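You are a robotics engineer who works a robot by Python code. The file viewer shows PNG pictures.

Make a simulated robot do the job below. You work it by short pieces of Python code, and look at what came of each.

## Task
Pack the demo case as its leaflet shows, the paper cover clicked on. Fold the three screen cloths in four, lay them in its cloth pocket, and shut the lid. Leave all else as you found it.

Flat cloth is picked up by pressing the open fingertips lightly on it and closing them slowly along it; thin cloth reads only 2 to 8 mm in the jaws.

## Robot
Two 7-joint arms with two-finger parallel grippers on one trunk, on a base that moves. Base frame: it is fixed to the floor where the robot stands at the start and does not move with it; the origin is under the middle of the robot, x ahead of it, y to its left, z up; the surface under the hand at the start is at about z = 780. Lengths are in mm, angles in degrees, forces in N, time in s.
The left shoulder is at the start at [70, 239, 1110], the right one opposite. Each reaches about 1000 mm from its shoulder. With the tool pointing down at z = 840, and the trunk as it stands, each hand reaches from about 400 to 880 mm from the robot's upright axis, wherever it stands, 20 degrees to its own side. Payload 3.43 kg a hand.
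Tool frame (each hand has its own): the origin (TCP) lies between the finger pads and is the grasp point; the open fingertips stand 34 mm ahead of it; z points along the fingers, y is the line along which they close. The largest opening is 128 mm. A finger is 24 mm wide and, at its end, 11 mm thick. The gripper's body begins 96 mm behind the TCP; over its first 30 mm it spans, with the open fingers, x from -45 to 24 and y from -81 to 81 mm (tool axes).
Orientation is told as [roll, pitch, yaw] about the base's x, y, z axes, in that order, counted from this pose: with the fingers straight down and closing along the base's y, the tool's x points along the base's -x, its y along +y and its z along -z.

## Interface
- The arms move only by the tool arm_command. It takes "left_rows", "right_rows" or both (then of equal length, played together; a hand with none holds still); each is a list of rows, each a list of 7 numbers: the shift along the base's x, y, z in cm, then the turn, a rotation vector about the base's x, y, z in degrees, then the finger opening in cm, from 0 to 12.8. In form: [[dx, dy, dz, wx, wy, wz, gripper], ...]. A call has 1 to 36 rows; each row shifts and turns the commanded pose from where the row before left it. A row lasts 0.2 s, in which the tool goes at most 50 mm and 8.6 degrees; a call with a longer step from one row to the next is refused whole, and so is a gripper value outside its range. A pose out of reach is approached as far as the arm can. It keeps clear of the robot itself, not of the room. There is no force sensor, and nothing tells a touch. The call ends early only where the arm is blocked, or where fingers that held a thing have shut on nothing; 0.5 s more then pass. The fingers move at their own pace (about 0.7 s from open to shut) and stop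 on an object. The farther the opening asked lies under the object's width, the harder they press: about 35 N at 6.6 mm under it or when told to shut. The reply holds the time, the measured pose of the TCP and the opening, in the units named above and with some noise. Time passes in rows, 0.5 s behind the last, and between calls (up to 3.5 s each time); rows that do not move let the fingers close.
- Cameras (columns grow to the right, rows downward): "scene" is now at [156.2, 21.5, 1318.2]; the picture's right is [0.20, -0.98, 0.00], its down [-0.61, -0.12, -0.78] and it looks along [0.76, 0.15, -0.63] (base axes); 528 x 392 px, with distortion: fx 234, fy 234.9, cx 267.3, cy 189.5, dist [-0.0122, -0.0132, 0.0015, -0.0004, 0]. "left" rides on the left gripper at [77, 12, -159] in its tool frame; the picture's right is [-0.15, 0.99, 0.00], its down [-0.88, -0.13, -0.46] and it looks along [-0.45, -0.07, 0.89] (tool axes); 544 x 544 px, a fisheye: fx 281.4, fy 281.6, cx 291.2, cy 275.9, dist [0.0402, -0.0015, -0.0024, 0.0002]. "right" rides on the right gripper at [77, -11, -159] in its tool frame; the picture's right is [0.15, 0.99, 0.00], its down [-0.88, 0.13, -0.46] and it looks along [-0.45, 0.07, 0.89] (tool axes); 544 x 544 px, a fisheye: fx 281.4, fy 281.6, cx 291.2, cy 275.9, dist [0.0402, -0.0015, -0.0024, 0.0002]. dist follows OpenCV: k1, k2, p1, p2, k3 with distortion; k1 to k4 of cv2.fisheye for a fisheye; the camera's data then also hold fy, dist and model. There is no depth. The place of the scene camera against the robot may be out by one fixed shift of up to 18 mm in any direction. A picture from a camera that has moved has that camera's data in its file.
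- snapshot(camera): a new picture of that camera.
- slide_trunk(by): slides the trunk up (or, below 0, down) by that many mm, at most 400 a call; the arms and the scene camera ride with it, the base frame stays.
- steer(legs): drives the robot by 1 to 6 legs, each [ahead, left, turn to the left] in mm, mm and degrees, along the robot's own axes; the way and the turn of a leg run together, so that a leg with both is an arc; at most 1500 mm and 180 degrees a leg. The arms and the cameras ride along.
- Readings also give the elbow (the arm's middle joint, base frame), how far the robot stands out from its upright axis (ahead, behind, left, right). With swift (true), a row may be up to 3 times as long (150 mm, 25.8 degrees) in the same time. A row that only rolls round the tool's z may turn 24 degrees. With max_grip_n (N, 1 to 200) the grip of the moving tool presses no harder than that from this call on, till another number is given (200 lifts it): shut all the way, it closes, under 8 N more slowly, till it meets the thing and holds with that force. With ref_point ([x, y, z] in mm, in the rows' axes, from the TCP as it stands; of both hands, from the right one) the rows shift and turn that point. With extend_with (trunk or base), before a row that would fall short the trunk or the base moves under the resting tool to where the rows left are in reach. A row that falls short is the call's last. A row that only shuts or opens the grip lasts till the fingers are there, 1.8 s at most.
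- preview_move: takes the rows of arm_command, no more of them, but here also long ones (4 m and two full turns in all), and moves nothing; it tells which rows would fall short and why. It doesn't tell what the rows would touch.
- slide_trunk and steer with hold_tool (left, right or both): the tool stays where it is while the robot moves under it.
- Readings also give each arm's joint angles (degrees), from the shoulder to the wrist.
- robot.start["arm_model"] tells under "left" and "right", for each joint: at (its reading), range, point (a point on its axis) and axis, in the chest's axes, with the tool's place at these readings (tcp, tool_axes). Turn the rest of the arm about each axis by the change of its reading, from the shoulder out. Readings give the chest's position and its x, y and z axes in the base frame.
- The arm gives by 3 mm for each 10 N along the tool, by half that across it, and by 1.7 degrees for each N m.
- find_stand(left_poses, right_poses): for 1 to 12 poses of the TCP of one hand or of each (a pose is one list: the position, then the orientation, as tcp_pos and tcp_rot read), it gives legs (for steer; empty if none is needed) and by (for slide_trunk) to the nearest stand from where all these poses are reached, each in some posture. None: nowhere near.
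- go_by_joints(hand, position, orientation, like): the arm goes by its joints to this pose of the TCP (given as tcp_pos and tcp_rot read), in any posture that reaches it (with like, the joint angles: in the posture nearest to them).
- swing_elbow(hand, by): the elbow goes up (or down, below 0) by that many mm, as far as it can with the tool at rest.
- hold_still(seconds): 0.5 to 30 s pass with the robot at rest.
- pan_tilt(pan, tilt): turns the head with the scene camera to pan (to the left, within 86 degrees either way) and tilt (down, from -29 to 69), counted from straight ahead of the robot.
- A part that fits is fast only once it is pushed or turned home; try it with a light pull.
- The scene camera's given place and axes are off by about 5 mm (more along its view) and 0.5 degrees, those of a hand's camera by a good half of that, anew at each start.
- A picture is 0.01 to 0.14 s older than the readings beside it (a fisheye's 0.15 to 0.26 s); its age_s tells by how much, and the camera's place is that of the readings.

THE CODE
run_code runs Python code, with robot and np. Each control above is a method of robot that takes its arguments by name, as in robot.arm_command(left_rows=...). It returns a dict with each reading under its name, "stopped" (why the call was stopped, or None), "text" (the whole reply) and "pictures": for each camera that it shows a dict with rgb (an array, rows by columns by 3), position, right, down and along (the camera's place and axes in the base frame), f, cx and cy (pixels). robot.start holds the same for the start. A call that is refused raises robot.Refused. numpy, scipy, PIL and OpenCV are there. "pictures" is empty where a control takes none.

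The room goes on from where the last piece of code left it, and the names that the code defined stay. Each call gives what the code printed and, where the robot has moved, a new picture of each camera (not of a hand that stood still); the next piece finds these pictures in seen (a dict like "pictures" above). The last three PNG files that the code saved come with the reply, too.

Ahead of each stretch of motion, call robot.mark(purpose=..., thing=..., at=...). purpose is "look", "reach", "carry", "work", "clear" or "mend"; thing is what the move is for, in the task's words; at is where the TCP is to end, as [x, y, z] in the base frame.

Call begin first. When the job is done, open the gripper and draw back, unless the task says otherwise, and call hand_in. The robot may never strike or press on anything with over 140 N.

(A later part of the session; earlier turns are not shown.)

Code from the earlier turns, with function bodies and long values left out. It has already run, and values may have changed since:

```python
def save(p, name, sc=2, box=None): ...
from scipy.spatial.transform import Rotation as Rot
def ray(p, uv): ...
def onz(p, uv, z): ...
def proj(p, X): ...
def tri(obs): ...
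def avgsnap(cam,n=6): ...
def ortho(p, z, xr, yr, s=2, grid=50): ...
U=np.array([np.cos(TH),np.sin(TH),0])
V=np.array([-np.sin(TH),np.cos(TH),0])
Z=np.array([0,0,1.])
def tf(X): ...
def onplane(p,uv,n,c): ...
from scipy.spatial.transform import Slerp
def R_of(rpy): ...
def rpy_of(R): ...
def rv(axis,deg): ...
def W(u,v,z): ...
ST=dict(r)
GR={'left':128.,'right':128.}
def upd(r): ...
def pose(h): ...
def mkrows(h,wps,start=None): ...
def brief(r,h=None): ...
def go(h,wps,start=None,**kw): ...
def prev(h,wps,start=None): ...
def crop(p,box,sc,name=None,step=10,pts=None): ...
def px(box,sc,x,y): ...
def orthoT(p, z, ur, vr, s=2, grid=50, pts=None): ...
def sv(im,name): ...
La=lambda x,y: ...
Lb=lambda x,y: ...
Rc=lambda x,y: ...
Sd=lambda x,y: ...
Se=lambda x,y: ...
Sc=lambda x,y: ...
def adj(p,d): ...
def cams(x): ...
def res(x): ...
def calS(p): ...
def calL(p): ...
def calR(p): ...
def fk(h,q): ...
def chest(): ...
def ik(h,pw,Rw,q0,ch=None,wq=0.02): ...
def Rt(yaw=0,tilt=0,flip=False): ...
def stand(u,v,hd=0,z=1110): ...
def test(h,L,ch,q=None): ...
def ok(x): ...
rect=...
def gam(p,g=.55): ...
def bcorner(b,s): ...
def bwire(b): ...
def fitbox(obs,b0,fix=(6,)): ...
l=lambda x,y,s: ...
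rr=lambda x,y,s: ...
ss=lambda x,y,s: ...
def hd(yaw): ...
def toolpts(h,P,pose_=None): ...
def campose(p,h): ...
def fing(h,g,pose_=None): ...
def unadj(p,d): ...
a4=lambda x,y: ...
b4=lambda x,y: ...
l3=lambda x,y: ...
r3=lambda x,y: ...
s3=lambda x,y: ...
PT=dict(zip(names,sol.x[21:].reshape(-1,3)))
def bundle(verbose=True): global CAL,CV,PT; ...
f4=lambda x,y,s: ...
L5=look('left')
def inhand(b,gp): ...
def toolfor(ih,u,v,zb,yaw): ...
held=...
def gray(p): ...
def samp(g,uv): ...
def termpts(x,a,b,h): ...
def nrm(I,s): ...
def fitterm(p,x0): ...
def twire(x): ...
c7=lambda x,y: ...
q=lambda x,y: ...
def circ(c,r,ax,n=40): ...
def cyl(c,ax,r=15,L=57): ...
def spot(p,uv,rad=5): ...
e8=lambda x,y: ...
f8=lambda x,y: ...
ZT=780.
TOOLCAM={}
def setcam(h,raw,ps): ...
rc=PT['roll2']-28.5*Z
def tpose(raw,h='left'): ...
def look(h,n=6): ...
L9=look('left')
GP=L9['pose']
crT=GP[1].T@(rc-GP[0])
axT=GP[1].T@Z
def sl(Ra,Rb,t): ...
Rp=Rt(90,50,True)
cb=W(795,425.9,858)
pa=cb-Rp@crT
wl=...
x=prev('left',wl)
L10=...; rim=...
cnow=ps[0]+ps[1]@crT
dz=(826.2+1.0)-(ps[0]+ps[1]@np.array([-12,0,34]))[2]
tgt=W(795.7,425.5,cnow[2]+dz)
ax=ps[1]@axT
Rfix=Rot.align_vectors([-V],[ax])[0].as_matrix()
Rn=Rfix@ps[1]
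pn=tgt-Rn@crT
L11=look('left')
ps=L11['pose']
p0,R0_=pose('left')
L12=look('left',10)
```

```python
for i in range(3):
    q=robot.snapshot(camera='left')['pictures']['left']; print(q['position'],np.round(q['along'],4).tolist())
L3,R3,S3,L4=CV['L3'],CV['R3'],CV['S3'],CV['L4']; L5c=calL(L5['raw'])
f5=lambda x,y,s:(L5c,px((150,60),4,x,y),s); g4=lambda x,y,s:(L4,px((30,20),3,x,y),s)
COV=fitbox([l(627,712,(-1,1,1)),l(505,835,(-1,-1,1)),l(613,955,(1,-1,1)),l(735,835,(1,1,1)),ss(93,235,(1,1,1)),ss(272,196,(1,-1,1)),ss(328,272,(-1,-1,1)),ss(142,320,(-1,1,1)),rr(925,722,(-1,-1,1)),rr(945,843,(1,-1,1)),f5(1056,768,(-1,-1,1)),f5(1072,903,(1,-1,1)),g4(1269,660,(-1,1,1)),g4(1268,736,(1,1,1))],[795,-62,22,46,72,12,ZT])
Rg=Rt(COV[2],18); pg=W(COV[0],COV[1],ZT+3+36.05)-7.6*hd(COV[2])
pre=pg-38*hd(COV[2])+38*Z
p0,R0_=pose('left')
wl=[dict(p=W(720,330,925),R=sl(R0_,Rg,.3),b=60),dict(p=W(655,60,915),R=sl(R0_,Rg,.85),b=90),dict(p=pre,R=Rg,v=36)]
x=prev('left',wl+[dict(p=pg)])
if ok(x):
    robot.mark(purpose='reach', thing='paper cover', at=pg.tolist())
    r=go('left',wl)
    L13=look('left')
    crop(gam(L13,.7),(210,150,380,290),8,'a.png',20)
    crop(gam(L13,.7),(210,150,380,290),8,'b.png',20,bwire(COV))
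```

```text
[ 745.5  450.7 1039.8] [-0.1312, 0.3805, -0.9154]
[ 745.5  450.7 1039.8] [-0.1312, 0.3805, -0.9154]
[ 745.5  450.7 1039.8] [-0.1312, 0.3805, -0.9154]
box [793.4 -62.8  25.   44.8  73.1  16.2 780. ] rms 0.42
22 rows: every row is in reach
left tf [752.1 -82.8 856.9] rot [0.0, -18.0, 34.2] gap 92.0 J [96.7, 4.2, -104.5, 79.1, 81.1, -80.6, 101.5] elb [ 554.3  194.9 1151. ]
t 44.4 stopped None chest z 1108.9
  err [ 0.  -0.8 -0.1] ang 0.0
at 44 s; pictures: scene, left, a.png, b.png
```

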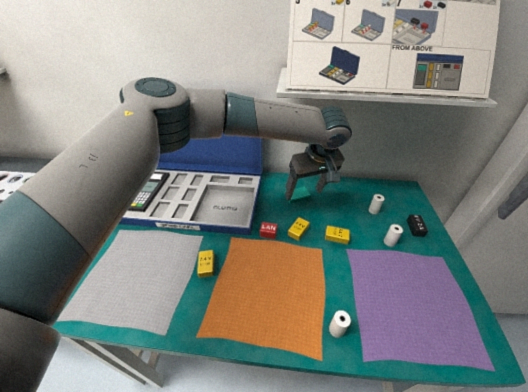

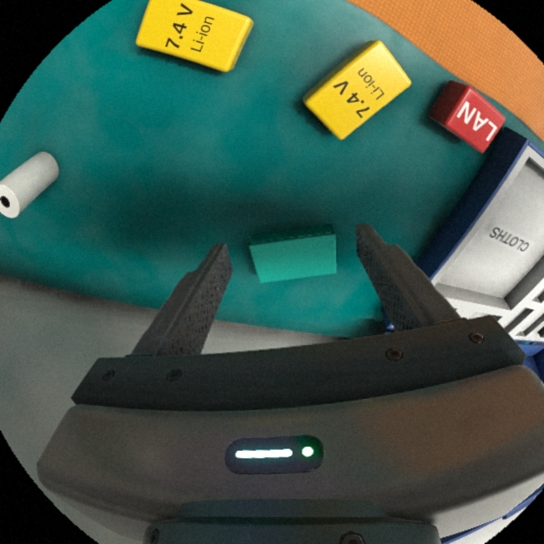

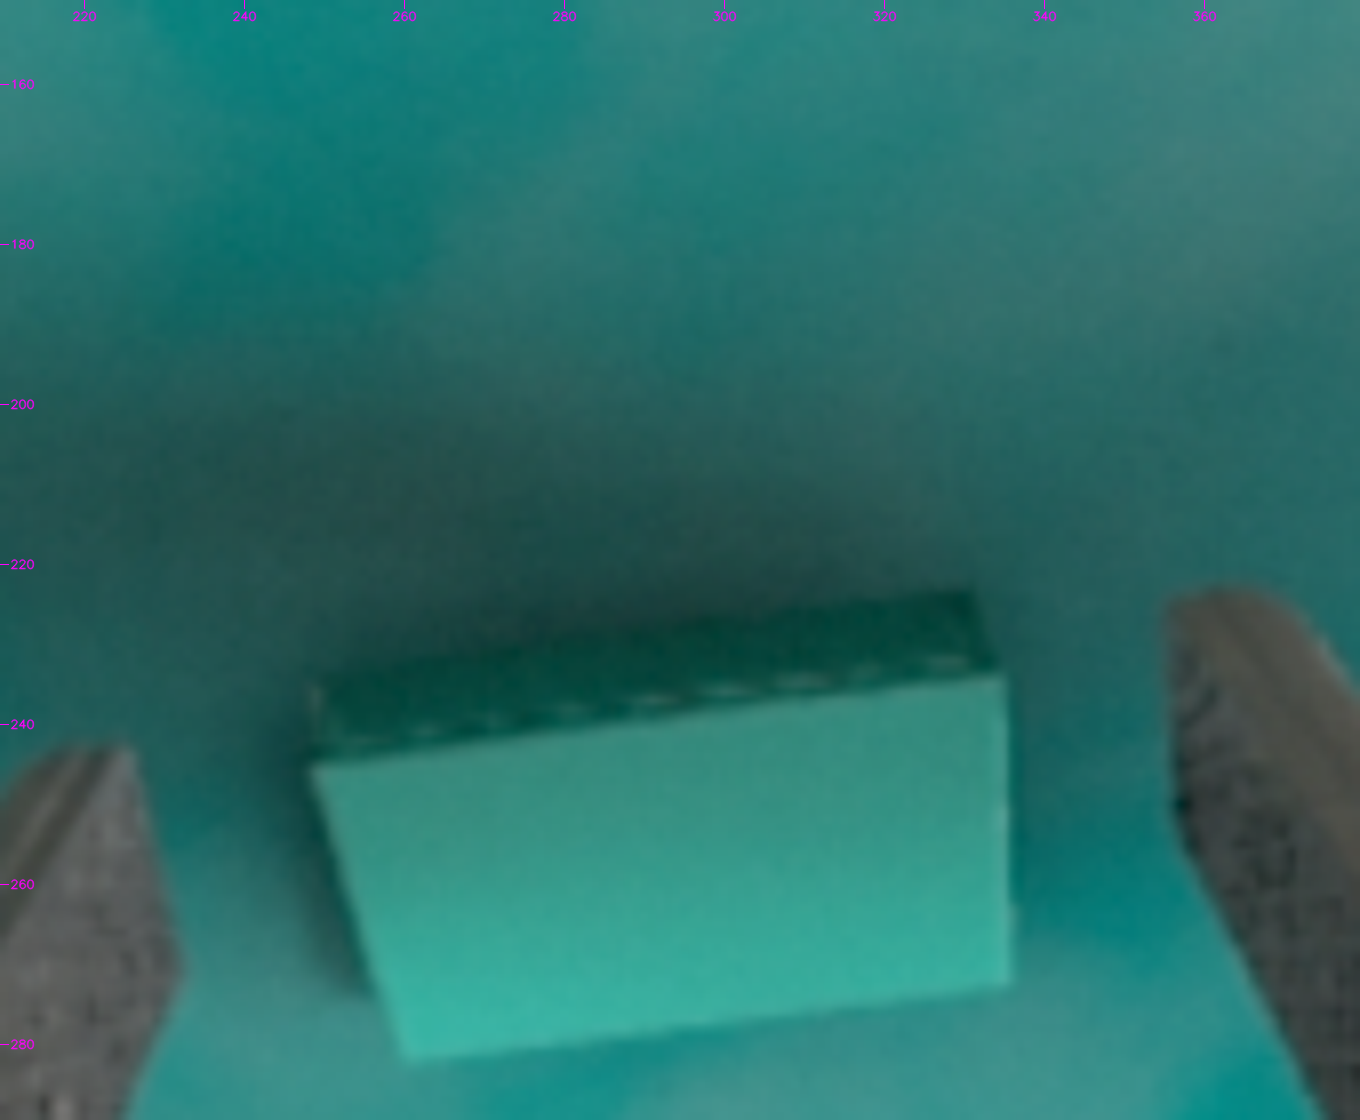

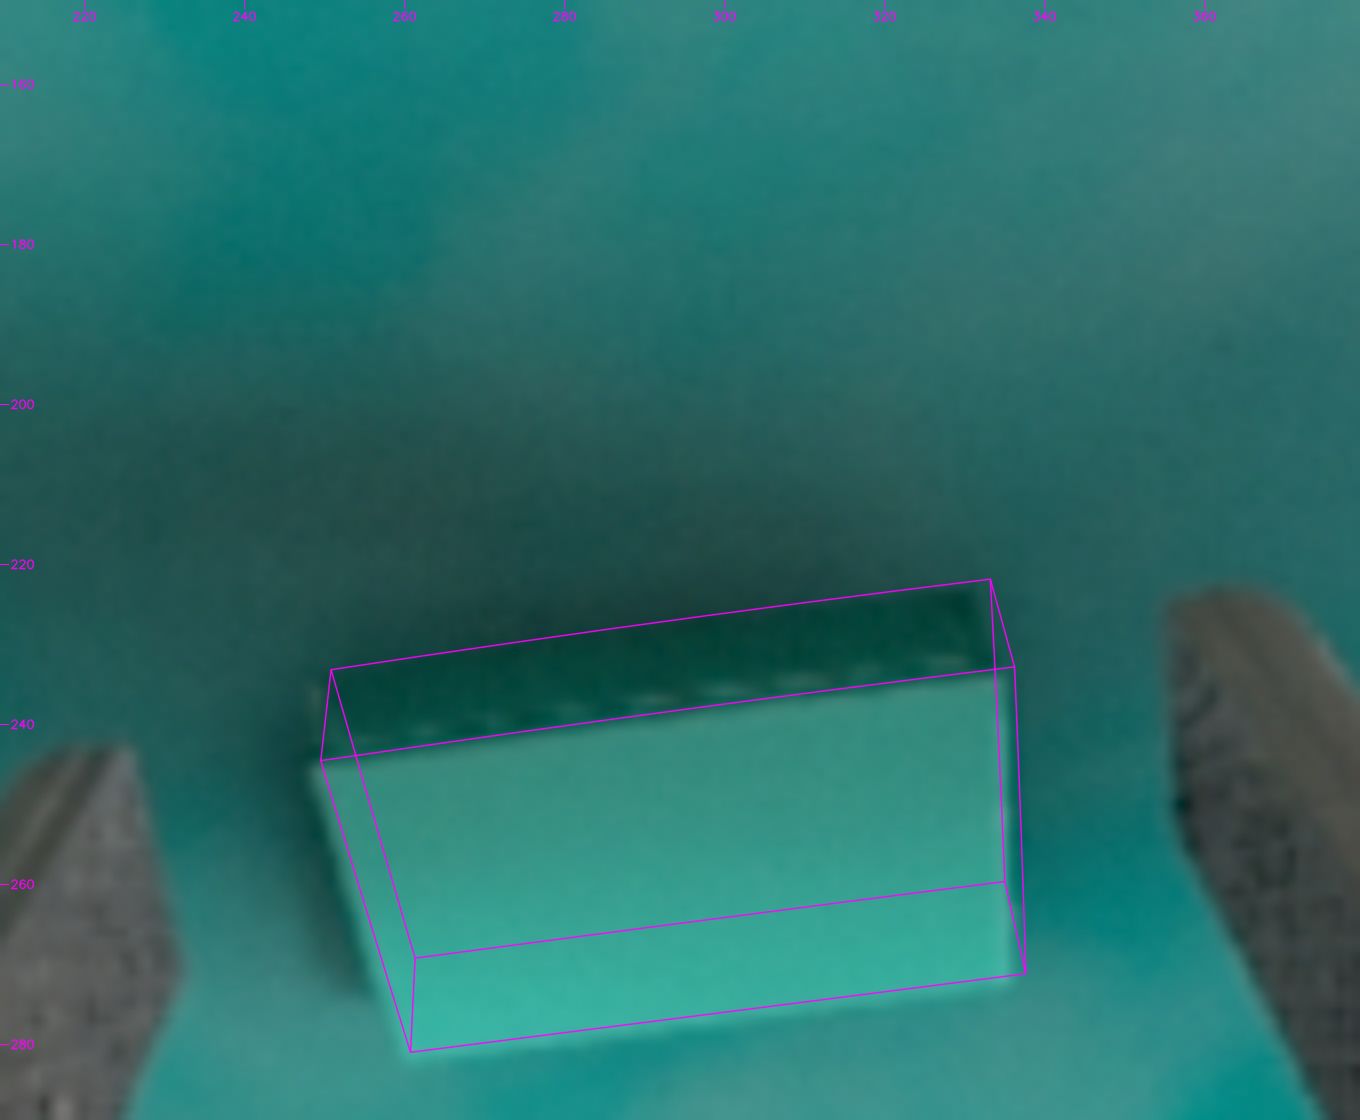

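```python
f13=lambda x,y,s:(L13,px((210,150),8,x,y),s)
COV=fitbox([f13(311,767,(-1,-1,1)),f13(1006,677,(-1,1,1)),f13(1012,985,(1,1,1)),f13(406,1064,(1,-1,1)),f13(973,588,(-1,1,0)),f13(320,680,(-1,-1,0))],COV)
Rg=Rt(COV[2],18); pg=W(COV[0],COV[1],ZT+2.5+36.05)-7.6*hd(COV[2])
robot.mark(purpose='reach', thing='paper cover', at=pg.tolist())
r=go('left',[dict(p=pg-5*hd(COV[2])+10*Z,R=Rg,v=24),dict(p=pg,v=6),dict(n=1),dict(g=0)])
L14=look('left'); GP=L14['pose']
crop(gam(L14,.7),(210,170,380,310),8,'a.png',20)
crop(gam(L14,.7),(210,170,380,310),8,'b.png',20,bwire(COV))
```

```text
box [795.4 -63.3  25.   45.7  72.9  16.  780. ] rms 0.30
left tf [788.2 -66.9 818.4] rot [0.1, -18.2, 34.1] gap 72.4 J [92.6, 3.8, -105.4, 71.5, 78.7, -77.5, 95.6] elb [ 555.8  191.6 1120. ]
t 46.5 stopped None chest z 1108.9
  err [-0.3 -0.3 -0.1] ang 0.2
at 47 s; pictures: scene, left, a.png, b.png
```

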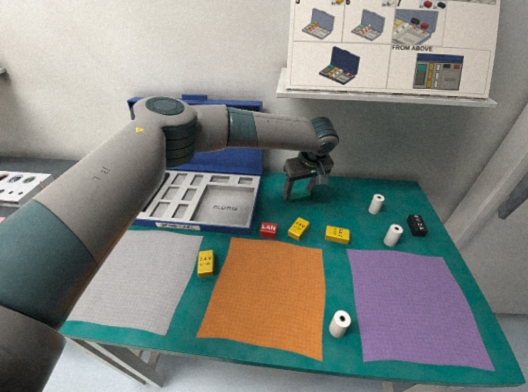

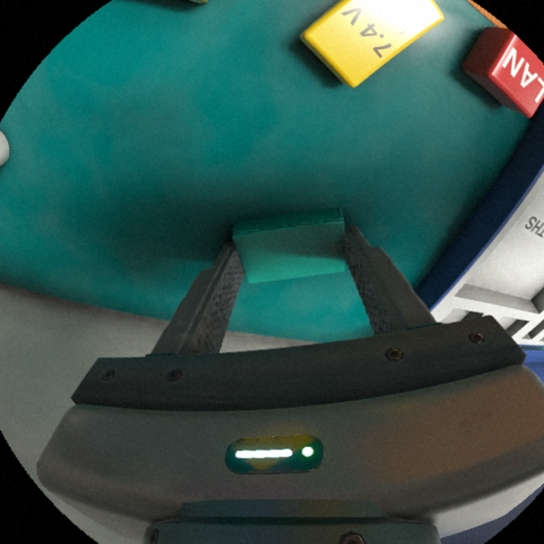

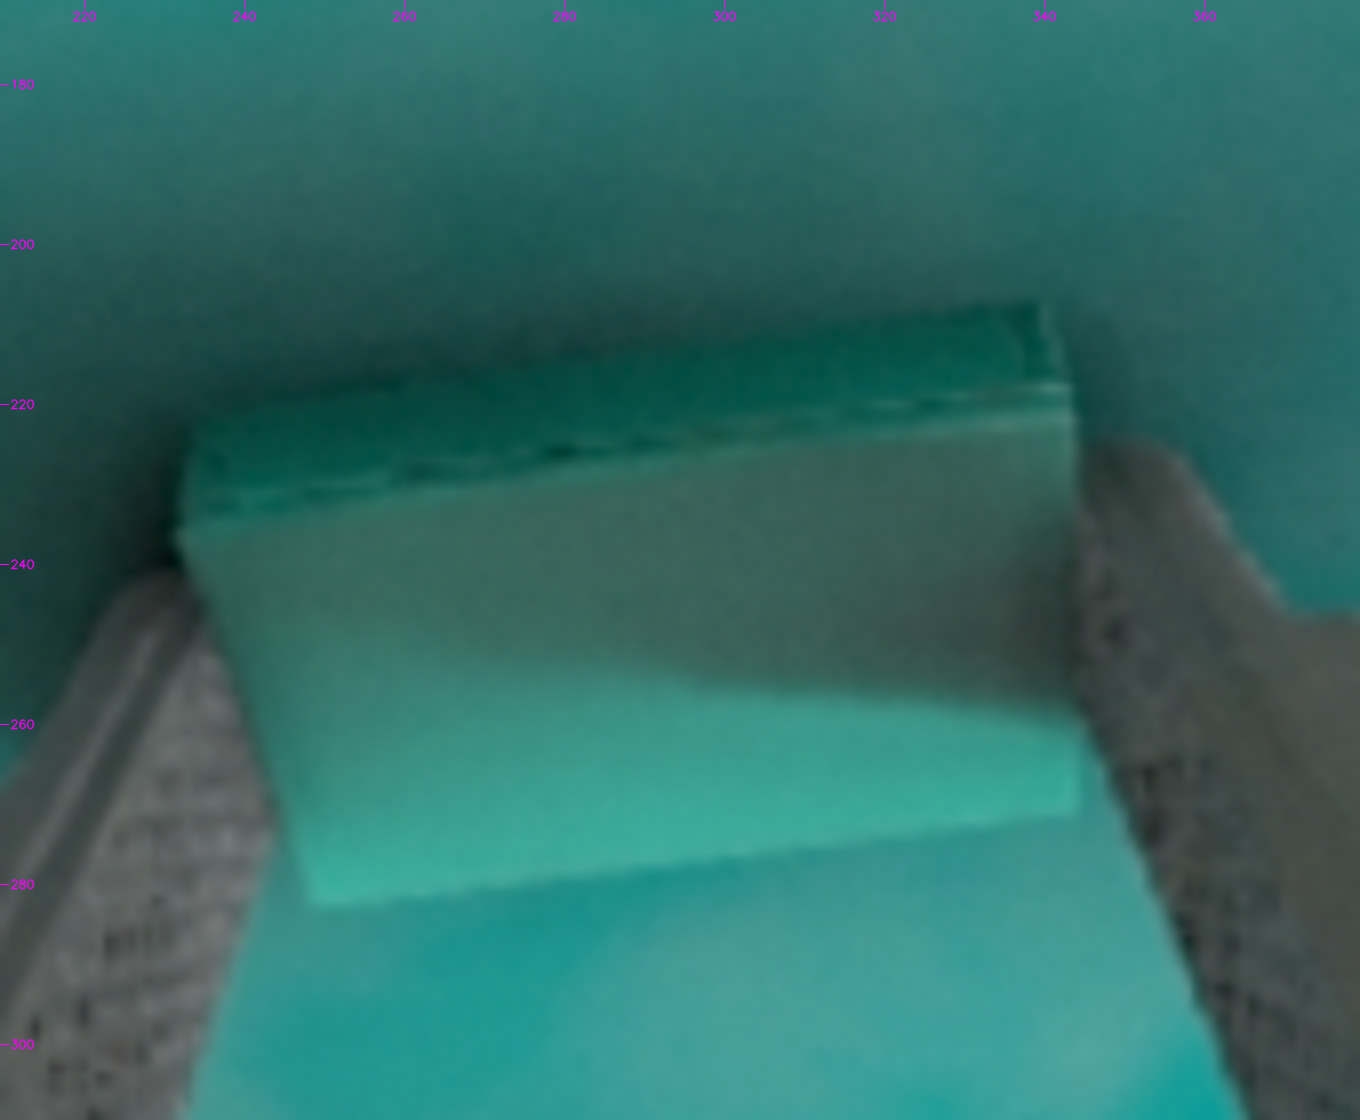

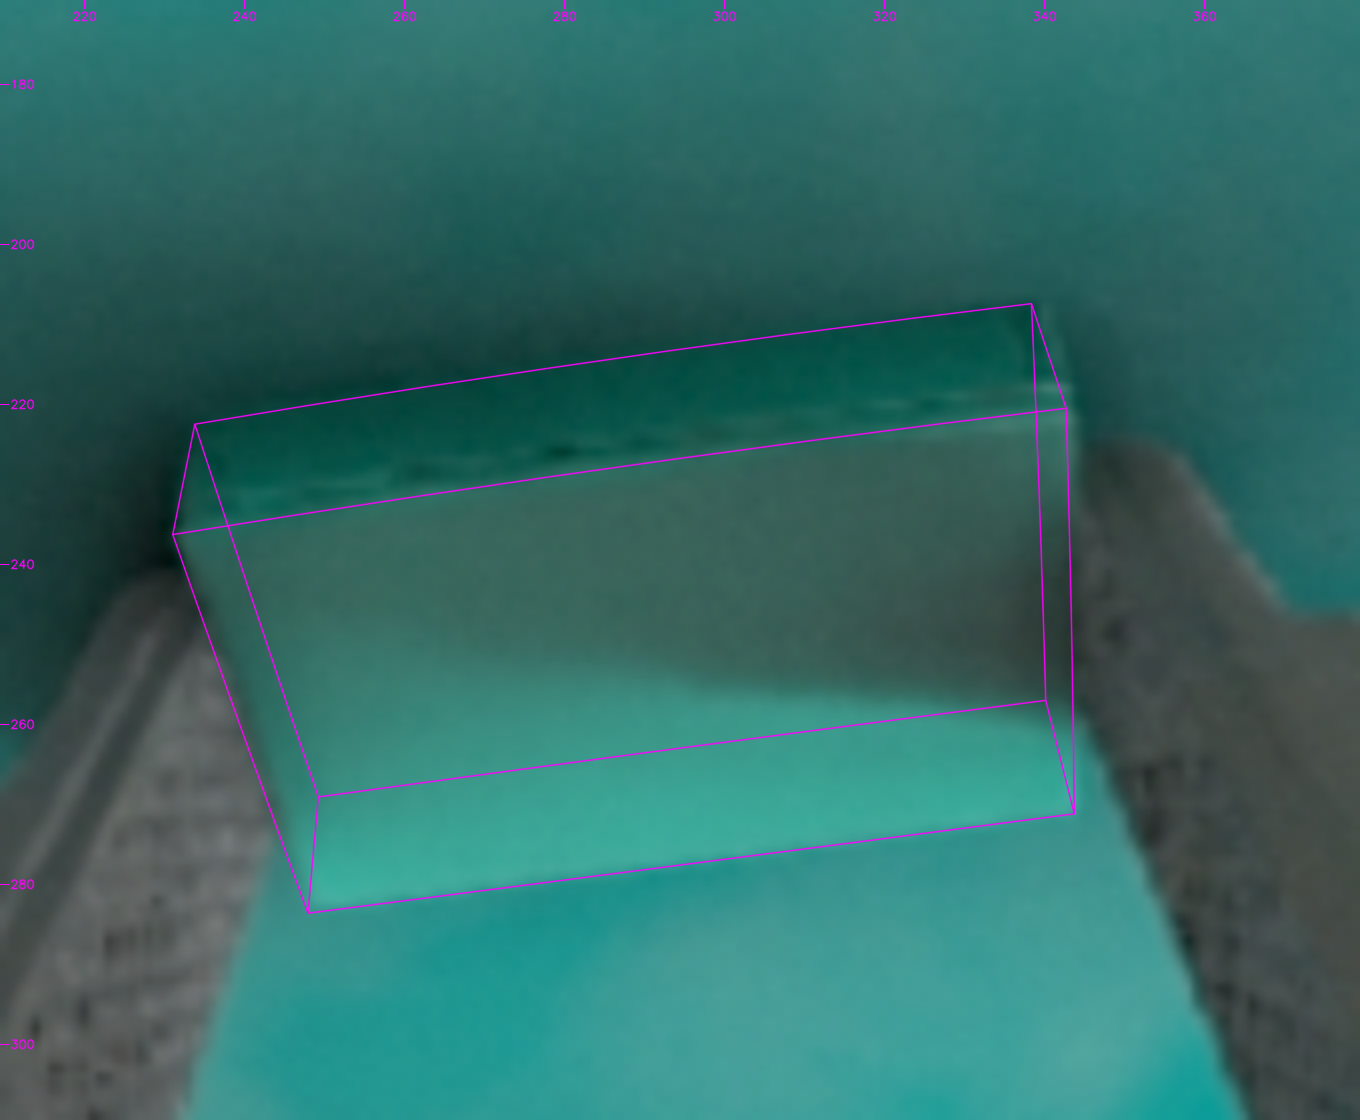

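```python
f14=lambda x,y,s:(L14,px((210,170),8,x,y),s)
COV=fitbox([f14(178,537,(-1,-1,1)),f14(1074,409,(-1,1,1)),f14(1079,813,(1,1,1)),f14(311,910,(1,-1,1)),f14(1048,302,(-1,1,0)),f14(198,424,(-1,-1,0))],COV,fix=(5,6))
IH=inhand(COV,GP); print(IH[0])
pa,Ra=toolfor(IH,796.3,426.2,842,0)
pg,Rg=GP
wl=[dict(p=pg+26*Z-8*hd(25),v=14,b=12),dict(p=W(690,-20,885),R=sl(Rg,Ra,.3),v=34,b=50),dict(p=W(735,340,905),R=Ra,b=70),dict(p=pa+12*Z,v=34,b=10),dict(p=pa,v=12)]
x=prev('left',wl)
if ok(x):
    robot.mark(purpose='carry', thing='paper cover', at=(pa-19*Z).tolist())
    r=go('left',wl)
    L15=look('left',10)
    crop(gam(L15,.55),(210,120,380,310),7,'a.png',20)
    crop(gam(L15,.55),(210,120,380,310),7,'b.png',20,held(IH,COV,L15['pose'])+[rim(822.7,777.3,815.3,393.7,458.7)])
```

```text
box [795.2 -62.8  24.9  45.5  73.4  16.  780. ] rms 0.32
[ 4.5  0.6 38.9]
19 rows: every row is in reach
left tf [788.4 424.6 880.7] rot [0.1, -18.2, 9.4] gap 72.4 J [99.7, 55.5, -106.3, 80.7, 88.6, -66.1, 26.3] elb [ 391.8  530.2 1146. ]
t 51.6 stopped None chest z 1109.6
  err [-0.  -0.9  0.3] ang 0.2
at 52 s; pictures: scene, left, a.png, b.png
```

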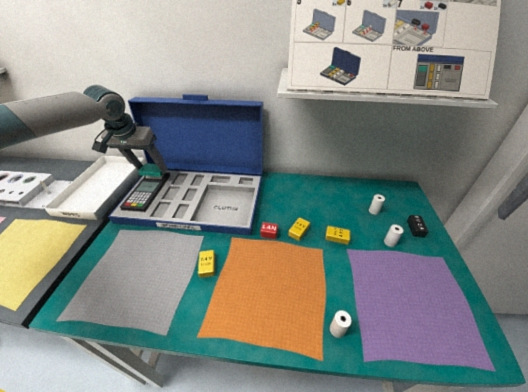

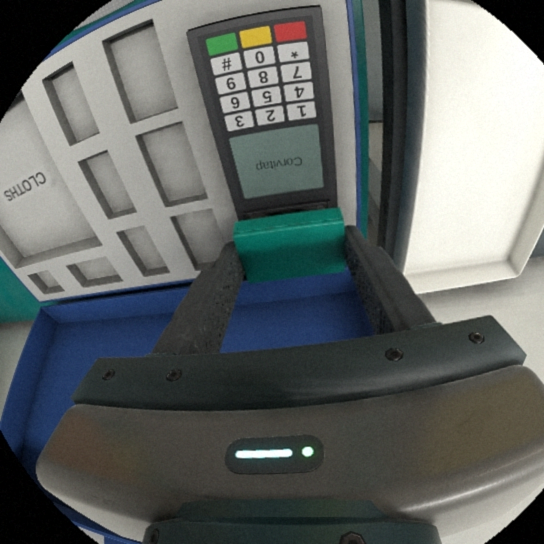

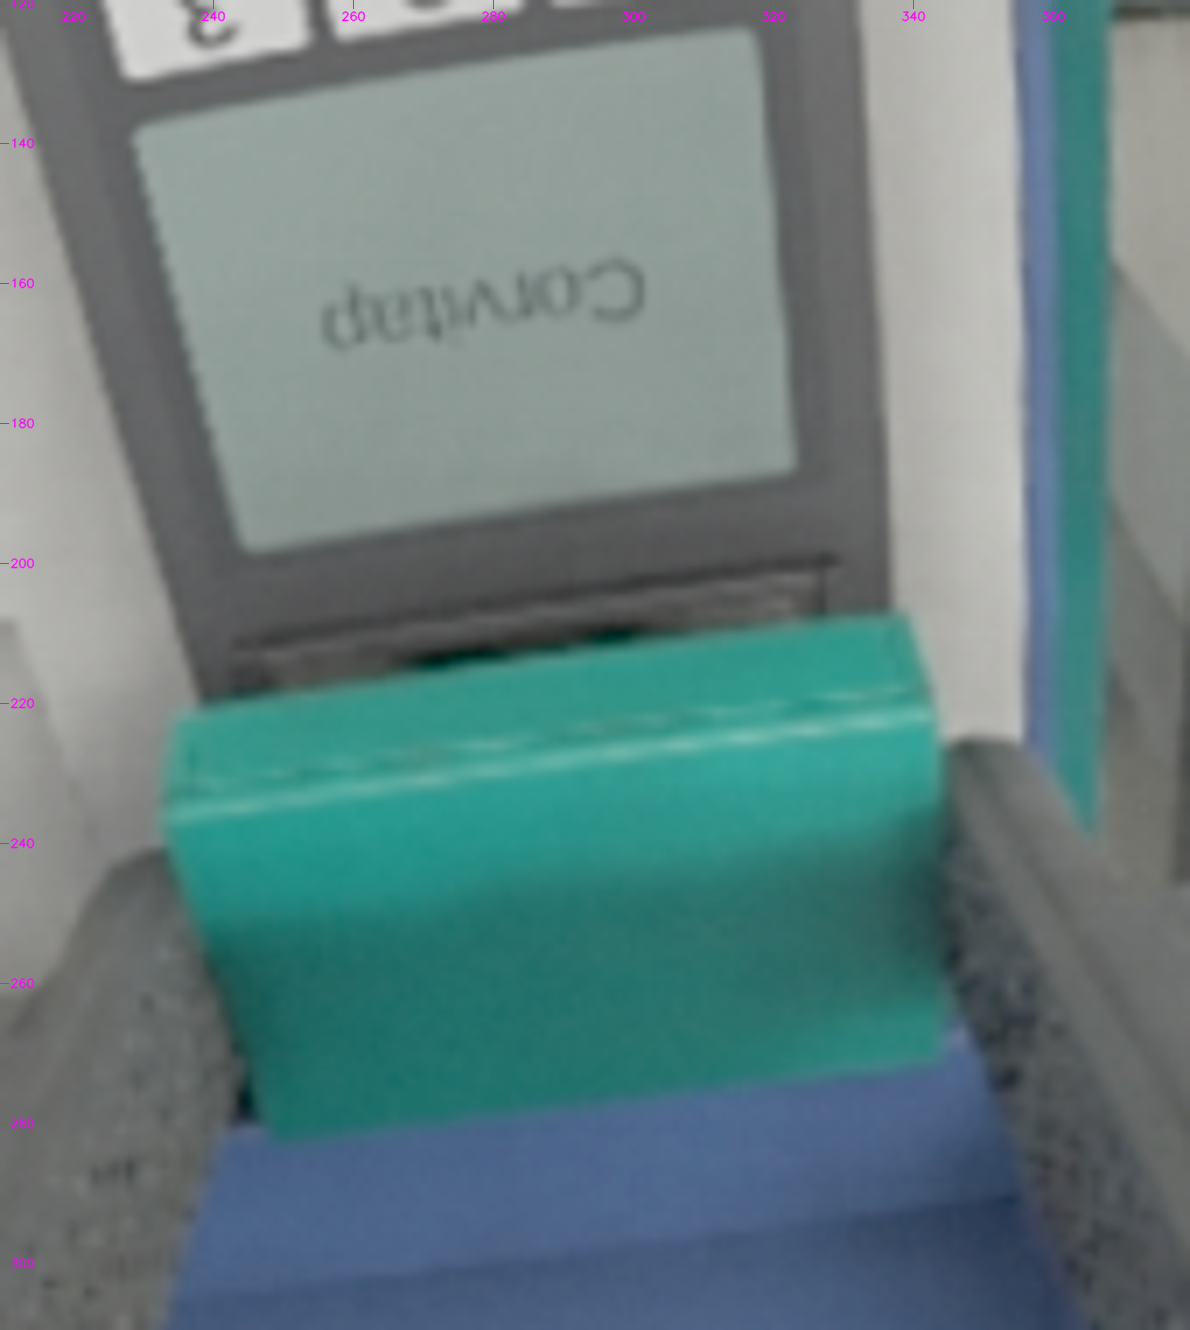

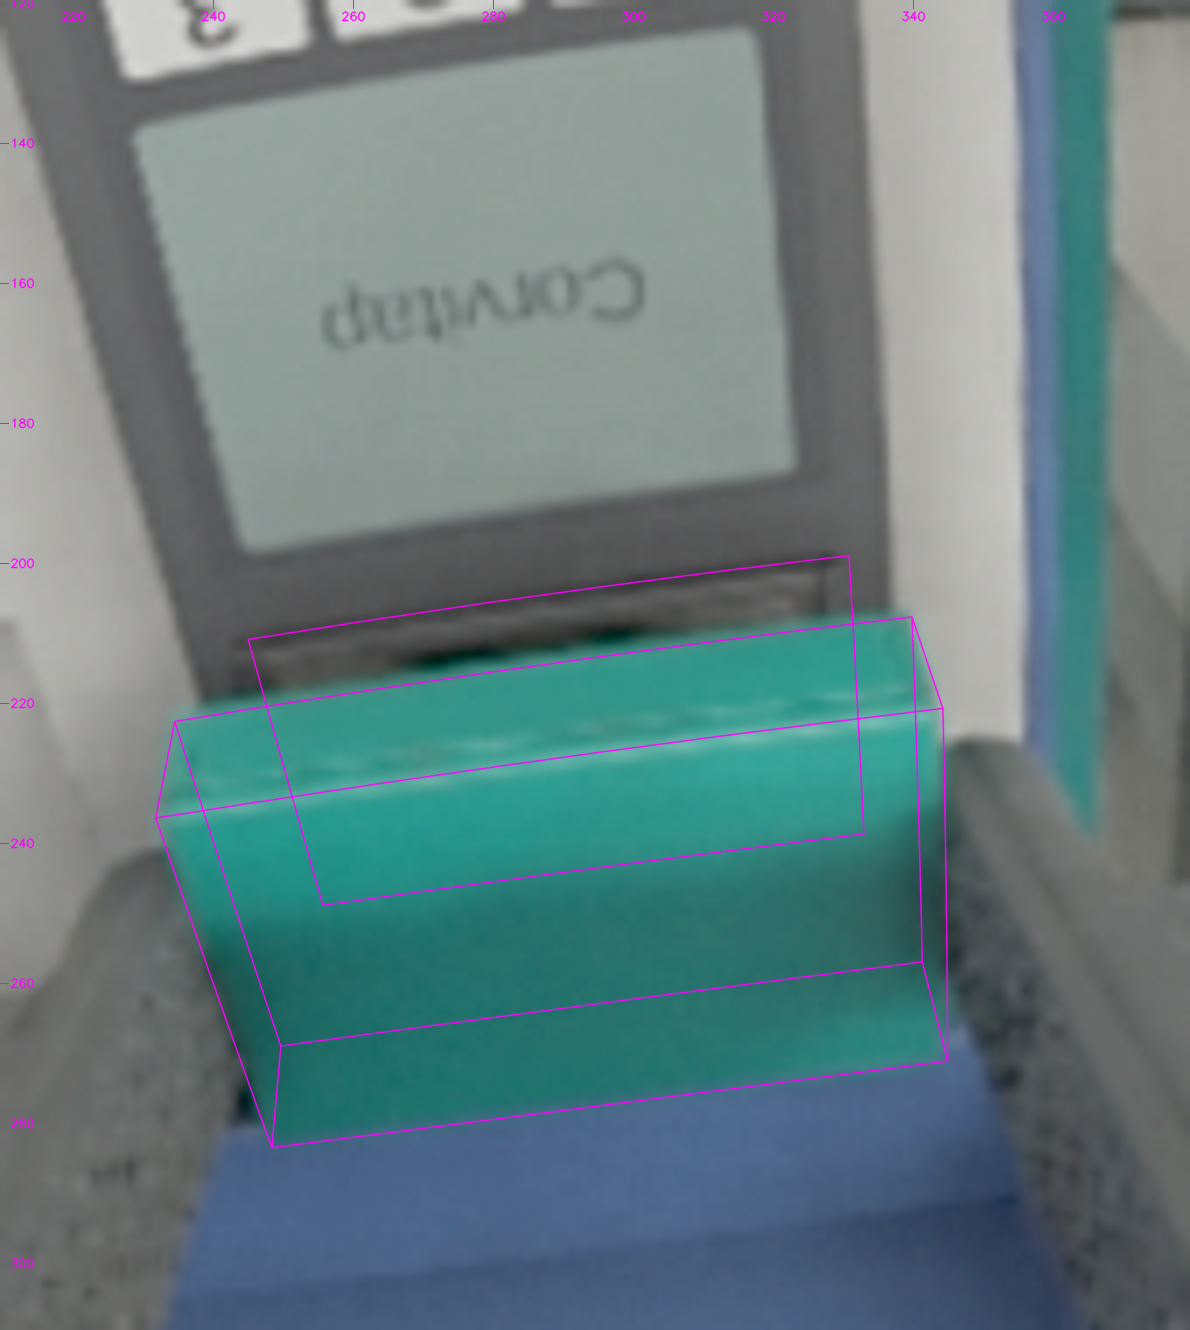

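```python
np.set_printoptions(precision=2)
print('disp w',np.linalg.norm(PT['disp_nl']-PT['disp_nr']),np.linalg.norm(PT['disp_fl']-PT['disp_fr']),np.linalg.norm(PT['disp_fl']-PT['disp_nl']))
q=lambda x,y:px((210,120),7,x,y)
for z in (822,823,824):
    D=tf(onz(L15,[q(130,130),q(756,25),q(799,470),q(243,556)],z)); print(z,D[:,:2].tolist(),'w',D[1,1]-D[0,1],D[2,1]-D[3,1],'vc',D[:,1].mean())
print('rim foot',tf(onz(L15,[q(233,641),q(838,553)],822.7)))
x15=fitterm(L15,[735,426,793,0,0,0]); x12=fitterm(L10,[735,426,793,0,0,0])
g=lambda x,y,s:(L15,q(x,y),s)
cv=fitbox([g(163,822,(-1,-1,1)),g(936,710,(-1,1,1)),g(945,1057,(1,1,1)),g(274,1143,(1,-1,1)),g(905,610,(-1,1,0)),g(178,713,(-1,-1,0))],[796,425,0,45.5,72.8,16,842],fix=(5,6))
ps=L15['pose']; print('pred',tf(ps[0]+ps[1]@IH[0]),Rot.from_matrix(ps[1]@IH[1]).as_euler('xyz',degrees=True))
q12=lambda x,y:px((220,190),8,x,y)
print('L12 disp',tf(onz(L12,[q12(333,413),q12(358,910)],822.7)),'rim in',tf(onz(L12,[q12(428,372),q12(740,331),q12(808,843),q12(470,884)],826.2)),'body',tf(onz(L12,[q12(847,270),q12(951,930)],822.7)))
np.set_printoptions(precision=1)
```

```text
disp w 58.437987493585 58.950670414465066 47.83173829513932
822 [[719.9810454329765, 395.31011002745413], [719.4225752131098, 453.8141809283629], [766.7899084795766, 454.16774589685167], [767.5196843157769, 395.43027823752624]] w 58.504070900908744 58.73746765932543 vc 424.68057877254876
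823 [[719.7049304316314, 395.53031470861254], [719.1495091863591, 453.7149819609492], [766.2582399515732, 454.06661663742227], [766.9840315681946, 395.6498268589584]] w 58.18466725233668 58.41678977846385 vc 424.7404350414856
824 [[719.4288154302862, 395.7505193897709], [718.8764431596082, 453.6157829935355], [765.7265714235698, 453.9654873779929], [766.4483788206126, 395.86937548039043]] w 57.86526360376462 58.09611189760244 vc 424.8002913104224
rim foot [[777.24 392.07 822.7 ]
 [776.9  457.57 822.7 ]]
pose [736.66, 425.03, 792.83, 0.1, -0.06, 0.24] rms 0.20
pose [736.33, 427.01, 791.14, 0.57, -0.17, -0.24] rms 0.61
box [796.08 425.49   0.33  45.07  72.39  16.   842.  ] rms 0.47
pred [796.35 425.45 842.19] [0.01 0.01 0.2 ]
L12 disp [[768.05 455.64 822.7 ]
 [767.99 397.72 822.7 ]] rim in [[779.5  457.01 826.2 ]
 [813.89 456.85 826.2 ]
 [813.53 397.86 826.2 ]
 [780.03 397.89 826.2 ]] body [[826.86 465.25 822.7 ]
 [826.41 388.25 822.7 ]]
at 52 s; pictures: none, as the robot has not moved
```

```python
p0,R0_=pose('left')
d=-.4*U-.7*V
robot.mark(purpose='carry', thing='paper cover', at=(p0+d-20.5*Z).tolist())
r=go('left',[dict(p=p0+d-11*Z,v=11),dict(p=p0+d-20.5*Z,v=3.2),dict(n=1)])
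L16=look('left',10)
crop(gam(L16,.55),(210,120,380,310),7,'a.png',20,held(IH,COV,L16['pose']))
x16=fitterm(L16,x15); ps=L16['pose']; print('pred',tf(ps[0]+ps[1]@IH[0]))
S16=calS(avgsnap('scene')); crop(gam(S16,.7),(110,145,190,215),14,'b.png',10)
```

```text
left tf [788.3 424.  865.1] rot [0.1, -18.3, 9.4] gap 72.4 J [98.0, 55.4, -106.2, 80.5, 87.8, -64.6, 26.6] elb [ 393.6  528.9 1138. ]
t 52.8 stopped None chest z 1109.9
  err [0.2 0.  5.1] ang 0.1
pose [736.02, 426.29, 792.33, 0.37, 0.71, 0.19] rms 0.29
pred [796.3 424.8 826.8]
at 53 s; pictures: scene, left, a.png, b.png
```

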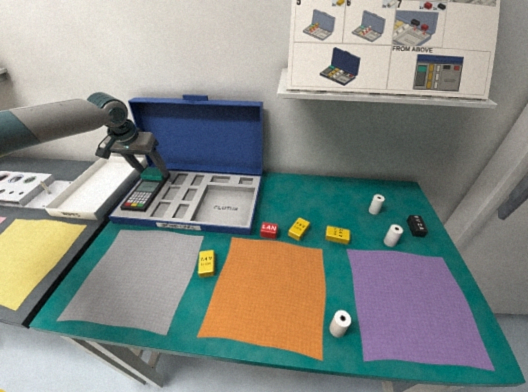

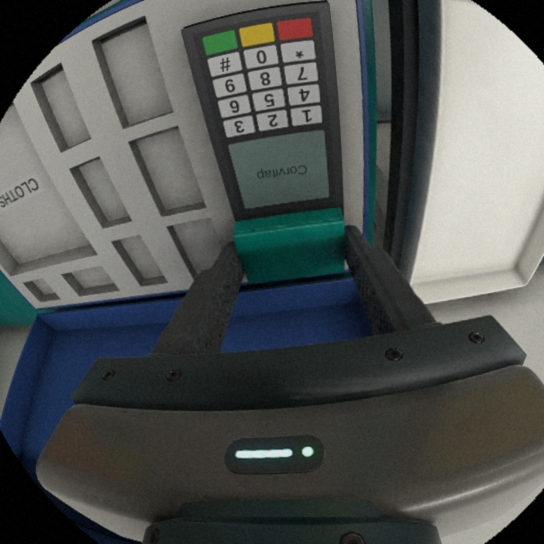

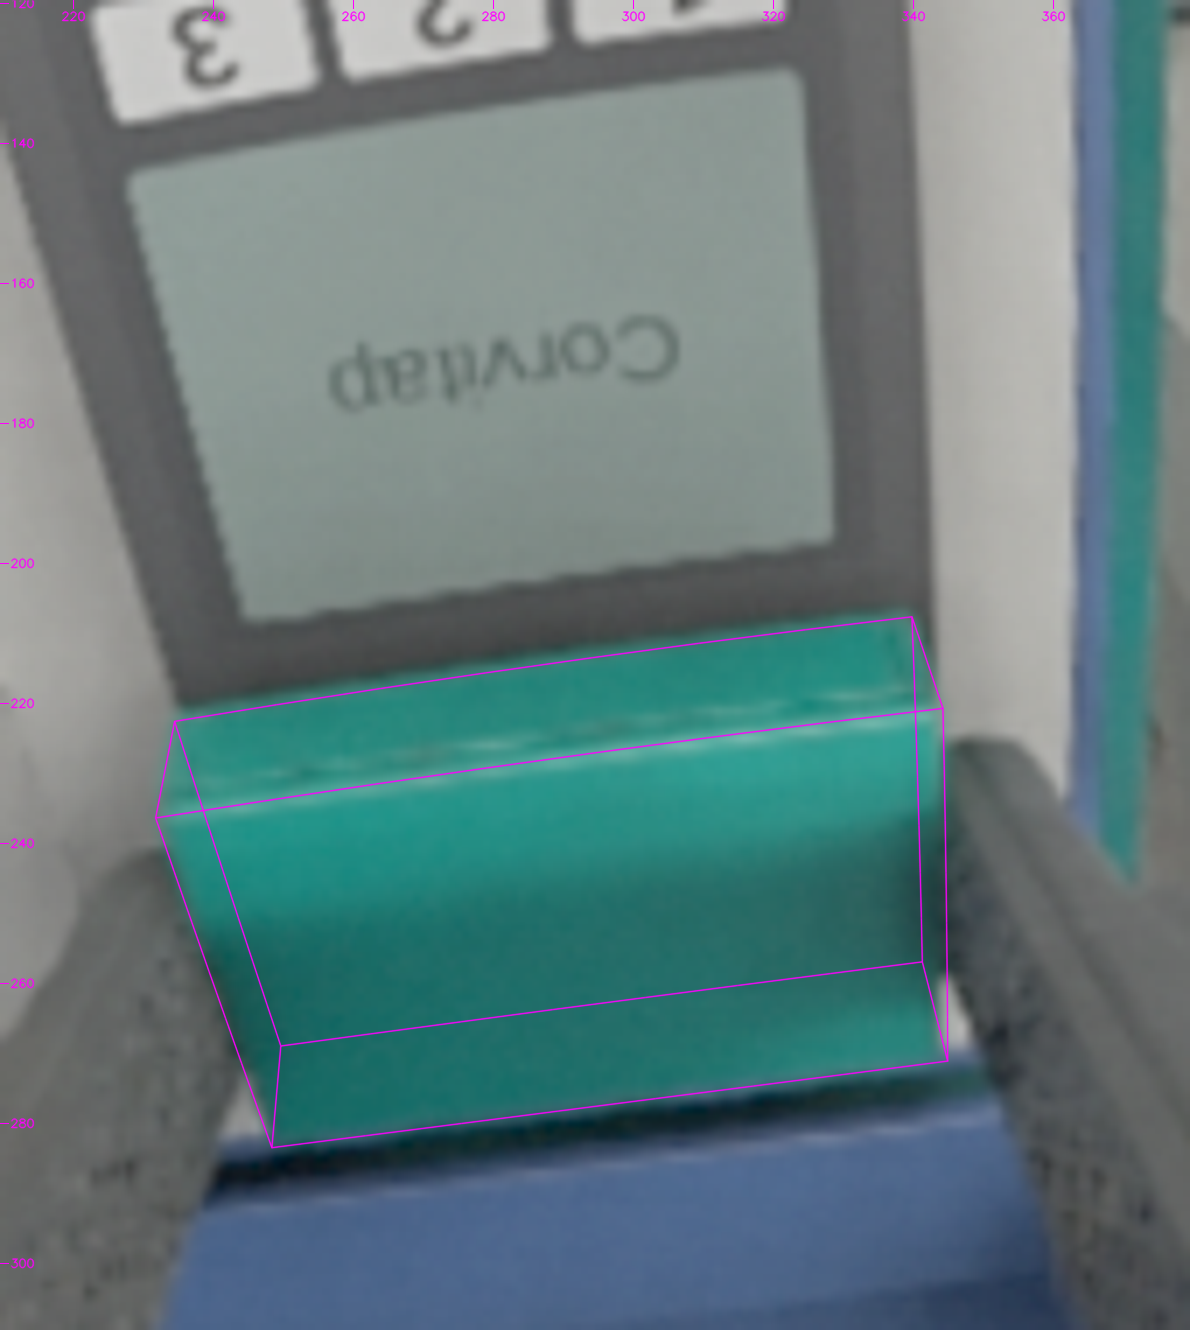

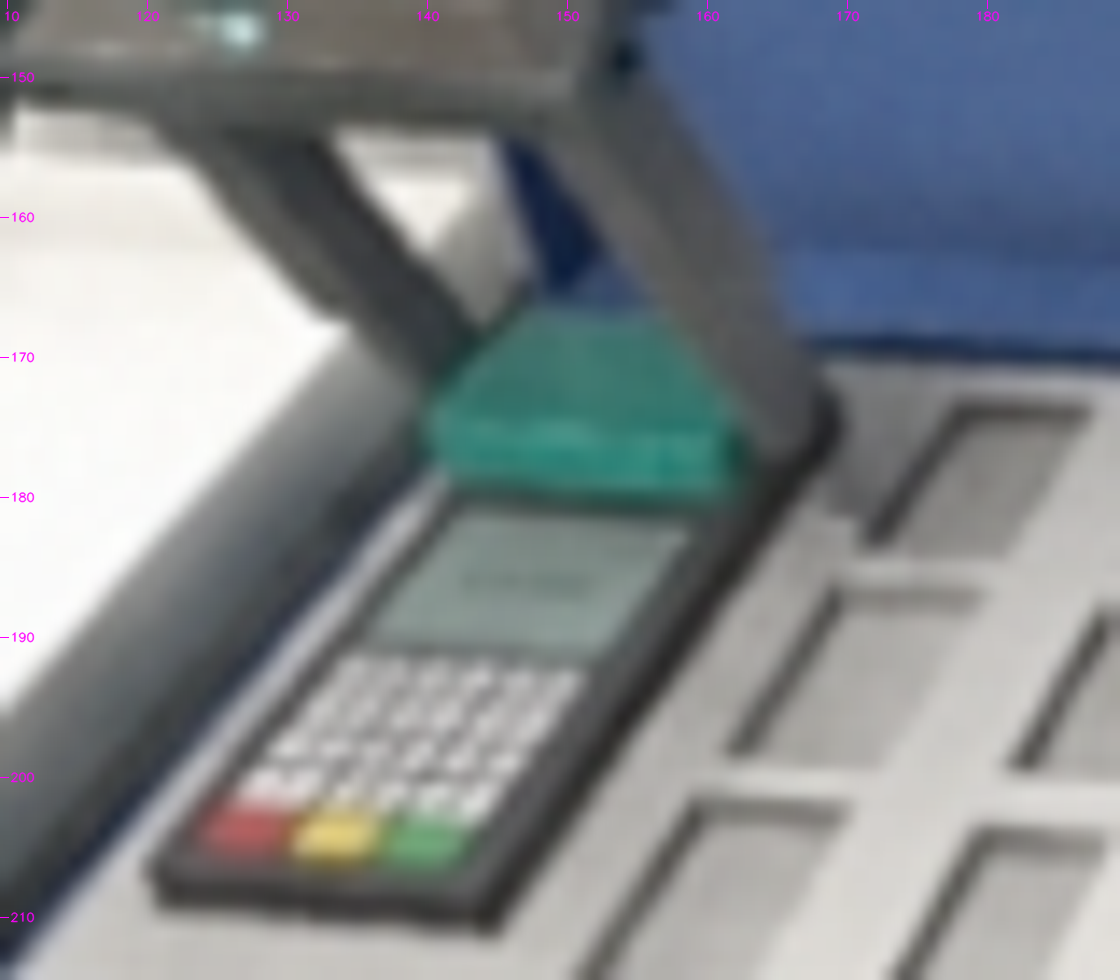

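```python
np.set_printoptions(precision=2)
for z in (822,823):
    D=tf(onz(L16,[q(125,176),q(801,66),q(836,541),q(243,625)],z)); print(z,D[:,:2].round(2).tolist(),'w',D[1,1]-D[0,1],D[2,1]-D[3,1],'vc',D[:,1].mean())
g=lambda x,y,s:(L16,q(x,y),s)
cv=fitbox([g(163,822,(-1,-1,1)),g(936,710,(-1,1,1)),g(945,1057,(1,1,1)),g(274,1143,(1,-1,1)),g(905,610,(-1,1,0)),g(178,713,(-1,-1,0))],[796,425,0,45.5,72.8,16,826.8],fix=(5,6))
sv(np.hstack([orthoT(gam(L16,.6),822.5,(700,830),(375,475),8,10),orthoT(gam(L15,.6),822.5,(700,830),(375,475),8,10)]),'a.png')
np.set_printoptions(precision=1)
```

```text
822 [[719.67, 396.65], [719.22, 455.09], [766.81, 455.02], [766.86, 396.35]] w 58.434692669506035 58.671787932444715 vc 425.77606930905256
823 [[719.37, 396.88], [718.92, 454.97], [766.23, 454.9], [766.28, 396.58]] w 58.08577877523982 58.32145834096633 vc 425.8311471171894
box [795.88 424.83   0.31  45.06  72.29  16.   826.8 ] rms 0.45
at 53 s; pictures: a.png
```

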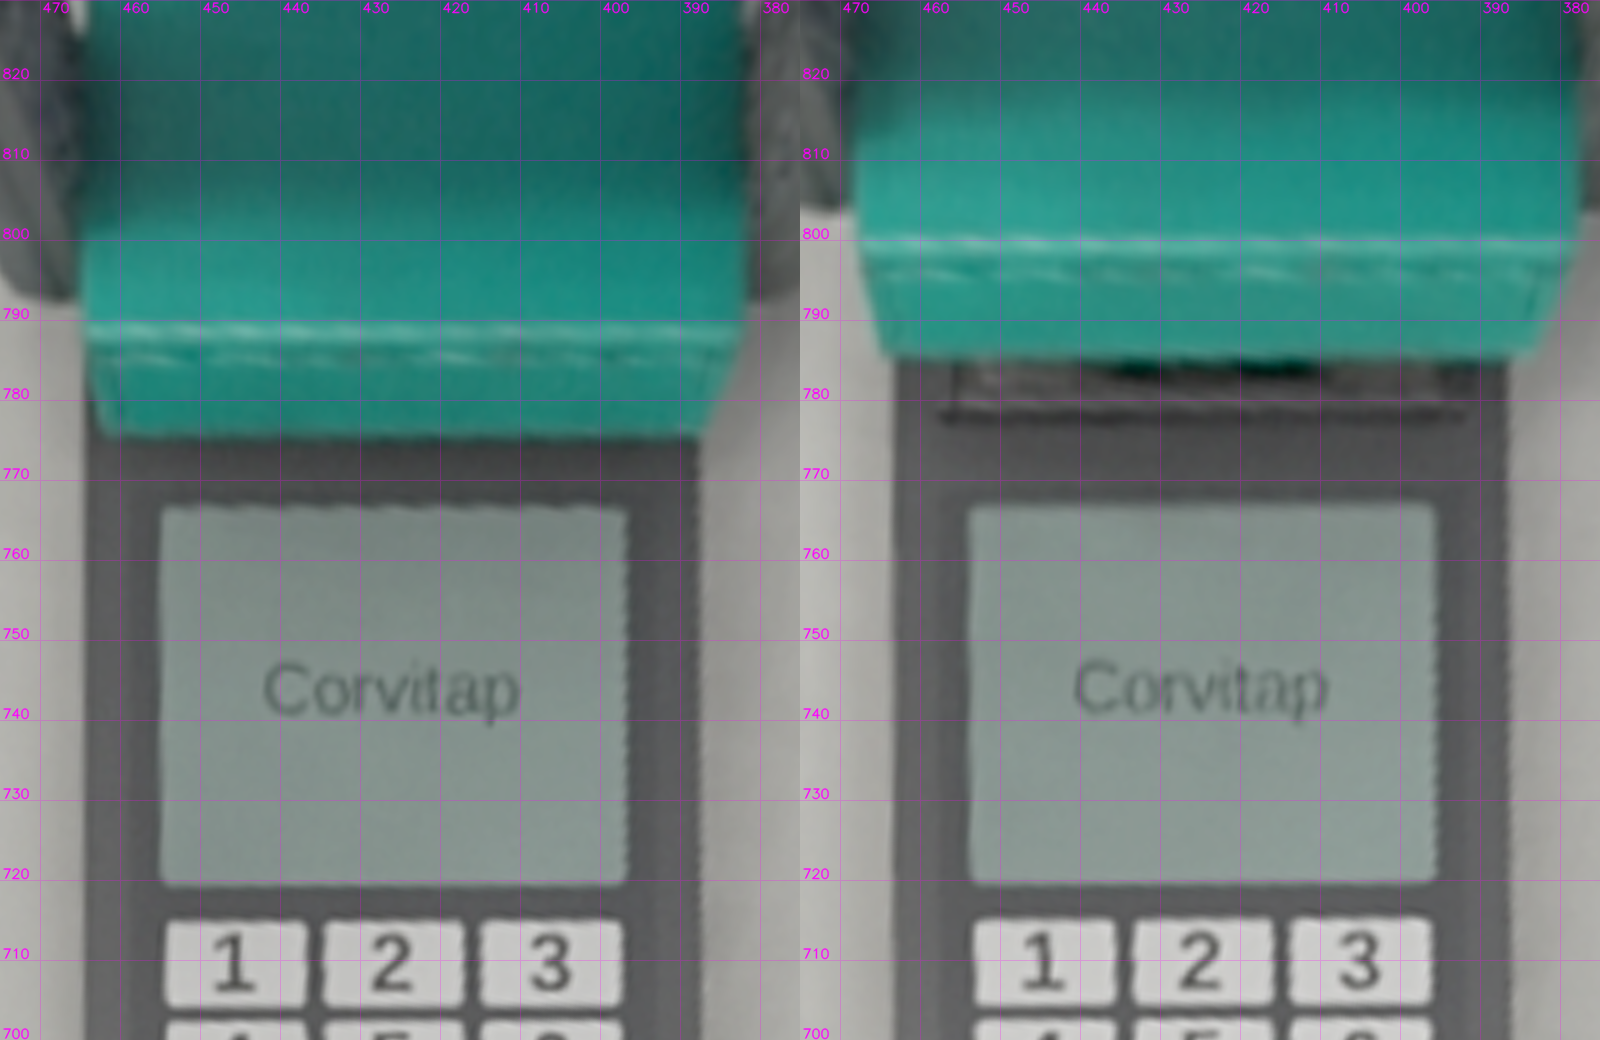

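```python
def rel(h,steps,**kw):
    "steps: (du,dv,dz[,g]) one row each, relative to the commanded pose"
    rows=[]
    for s in steps:
        if len(s)>3: GR[h]=s[3]
        rows.append([*map(float,W(*s[:3])/10),0,0,0,GR[h]/10])
    r=upd(robot.arm_command(**{h+'_rows':rows},**kw)); brief(r,h); return r
p0,R0_=pose('left')
robot.mark(purpose='work', thing='paper cover', at=(p0+1.1*V-4*Z).tolist())
r=rel('left',[(0,0,4.5),(-.2,1.1,0),(0,0,0),(0,0,-2),(0,0,-2),(0,0,-2),(0,0,0)])
L17=look('left',10); ps=L17['pose']; print('pred',tf(ps[0]+ps[1]@IH[0]))
sv(np.hstack([orthoT(gam(L17,.6),822.5,(700,830),(375,475),8,10),orthoT(gam(L16,.6),822.5,(700,830),(375,475),8,10)]),'a.png')
```

```text
left tf [788.2 425.9 861.5] rot [-0.3, -18.3, 9.6] gap 72.4 J [97.5, 55.7, -105.9, 80.4, 88.0, -64.2, 26.2] elb [ 392.8  530.  1136. ]
t 54.3 stopped None chest z 1109.7
pred [796.4 426.3 823.2]
at 54 s; pictures: scene, left, a.png
```

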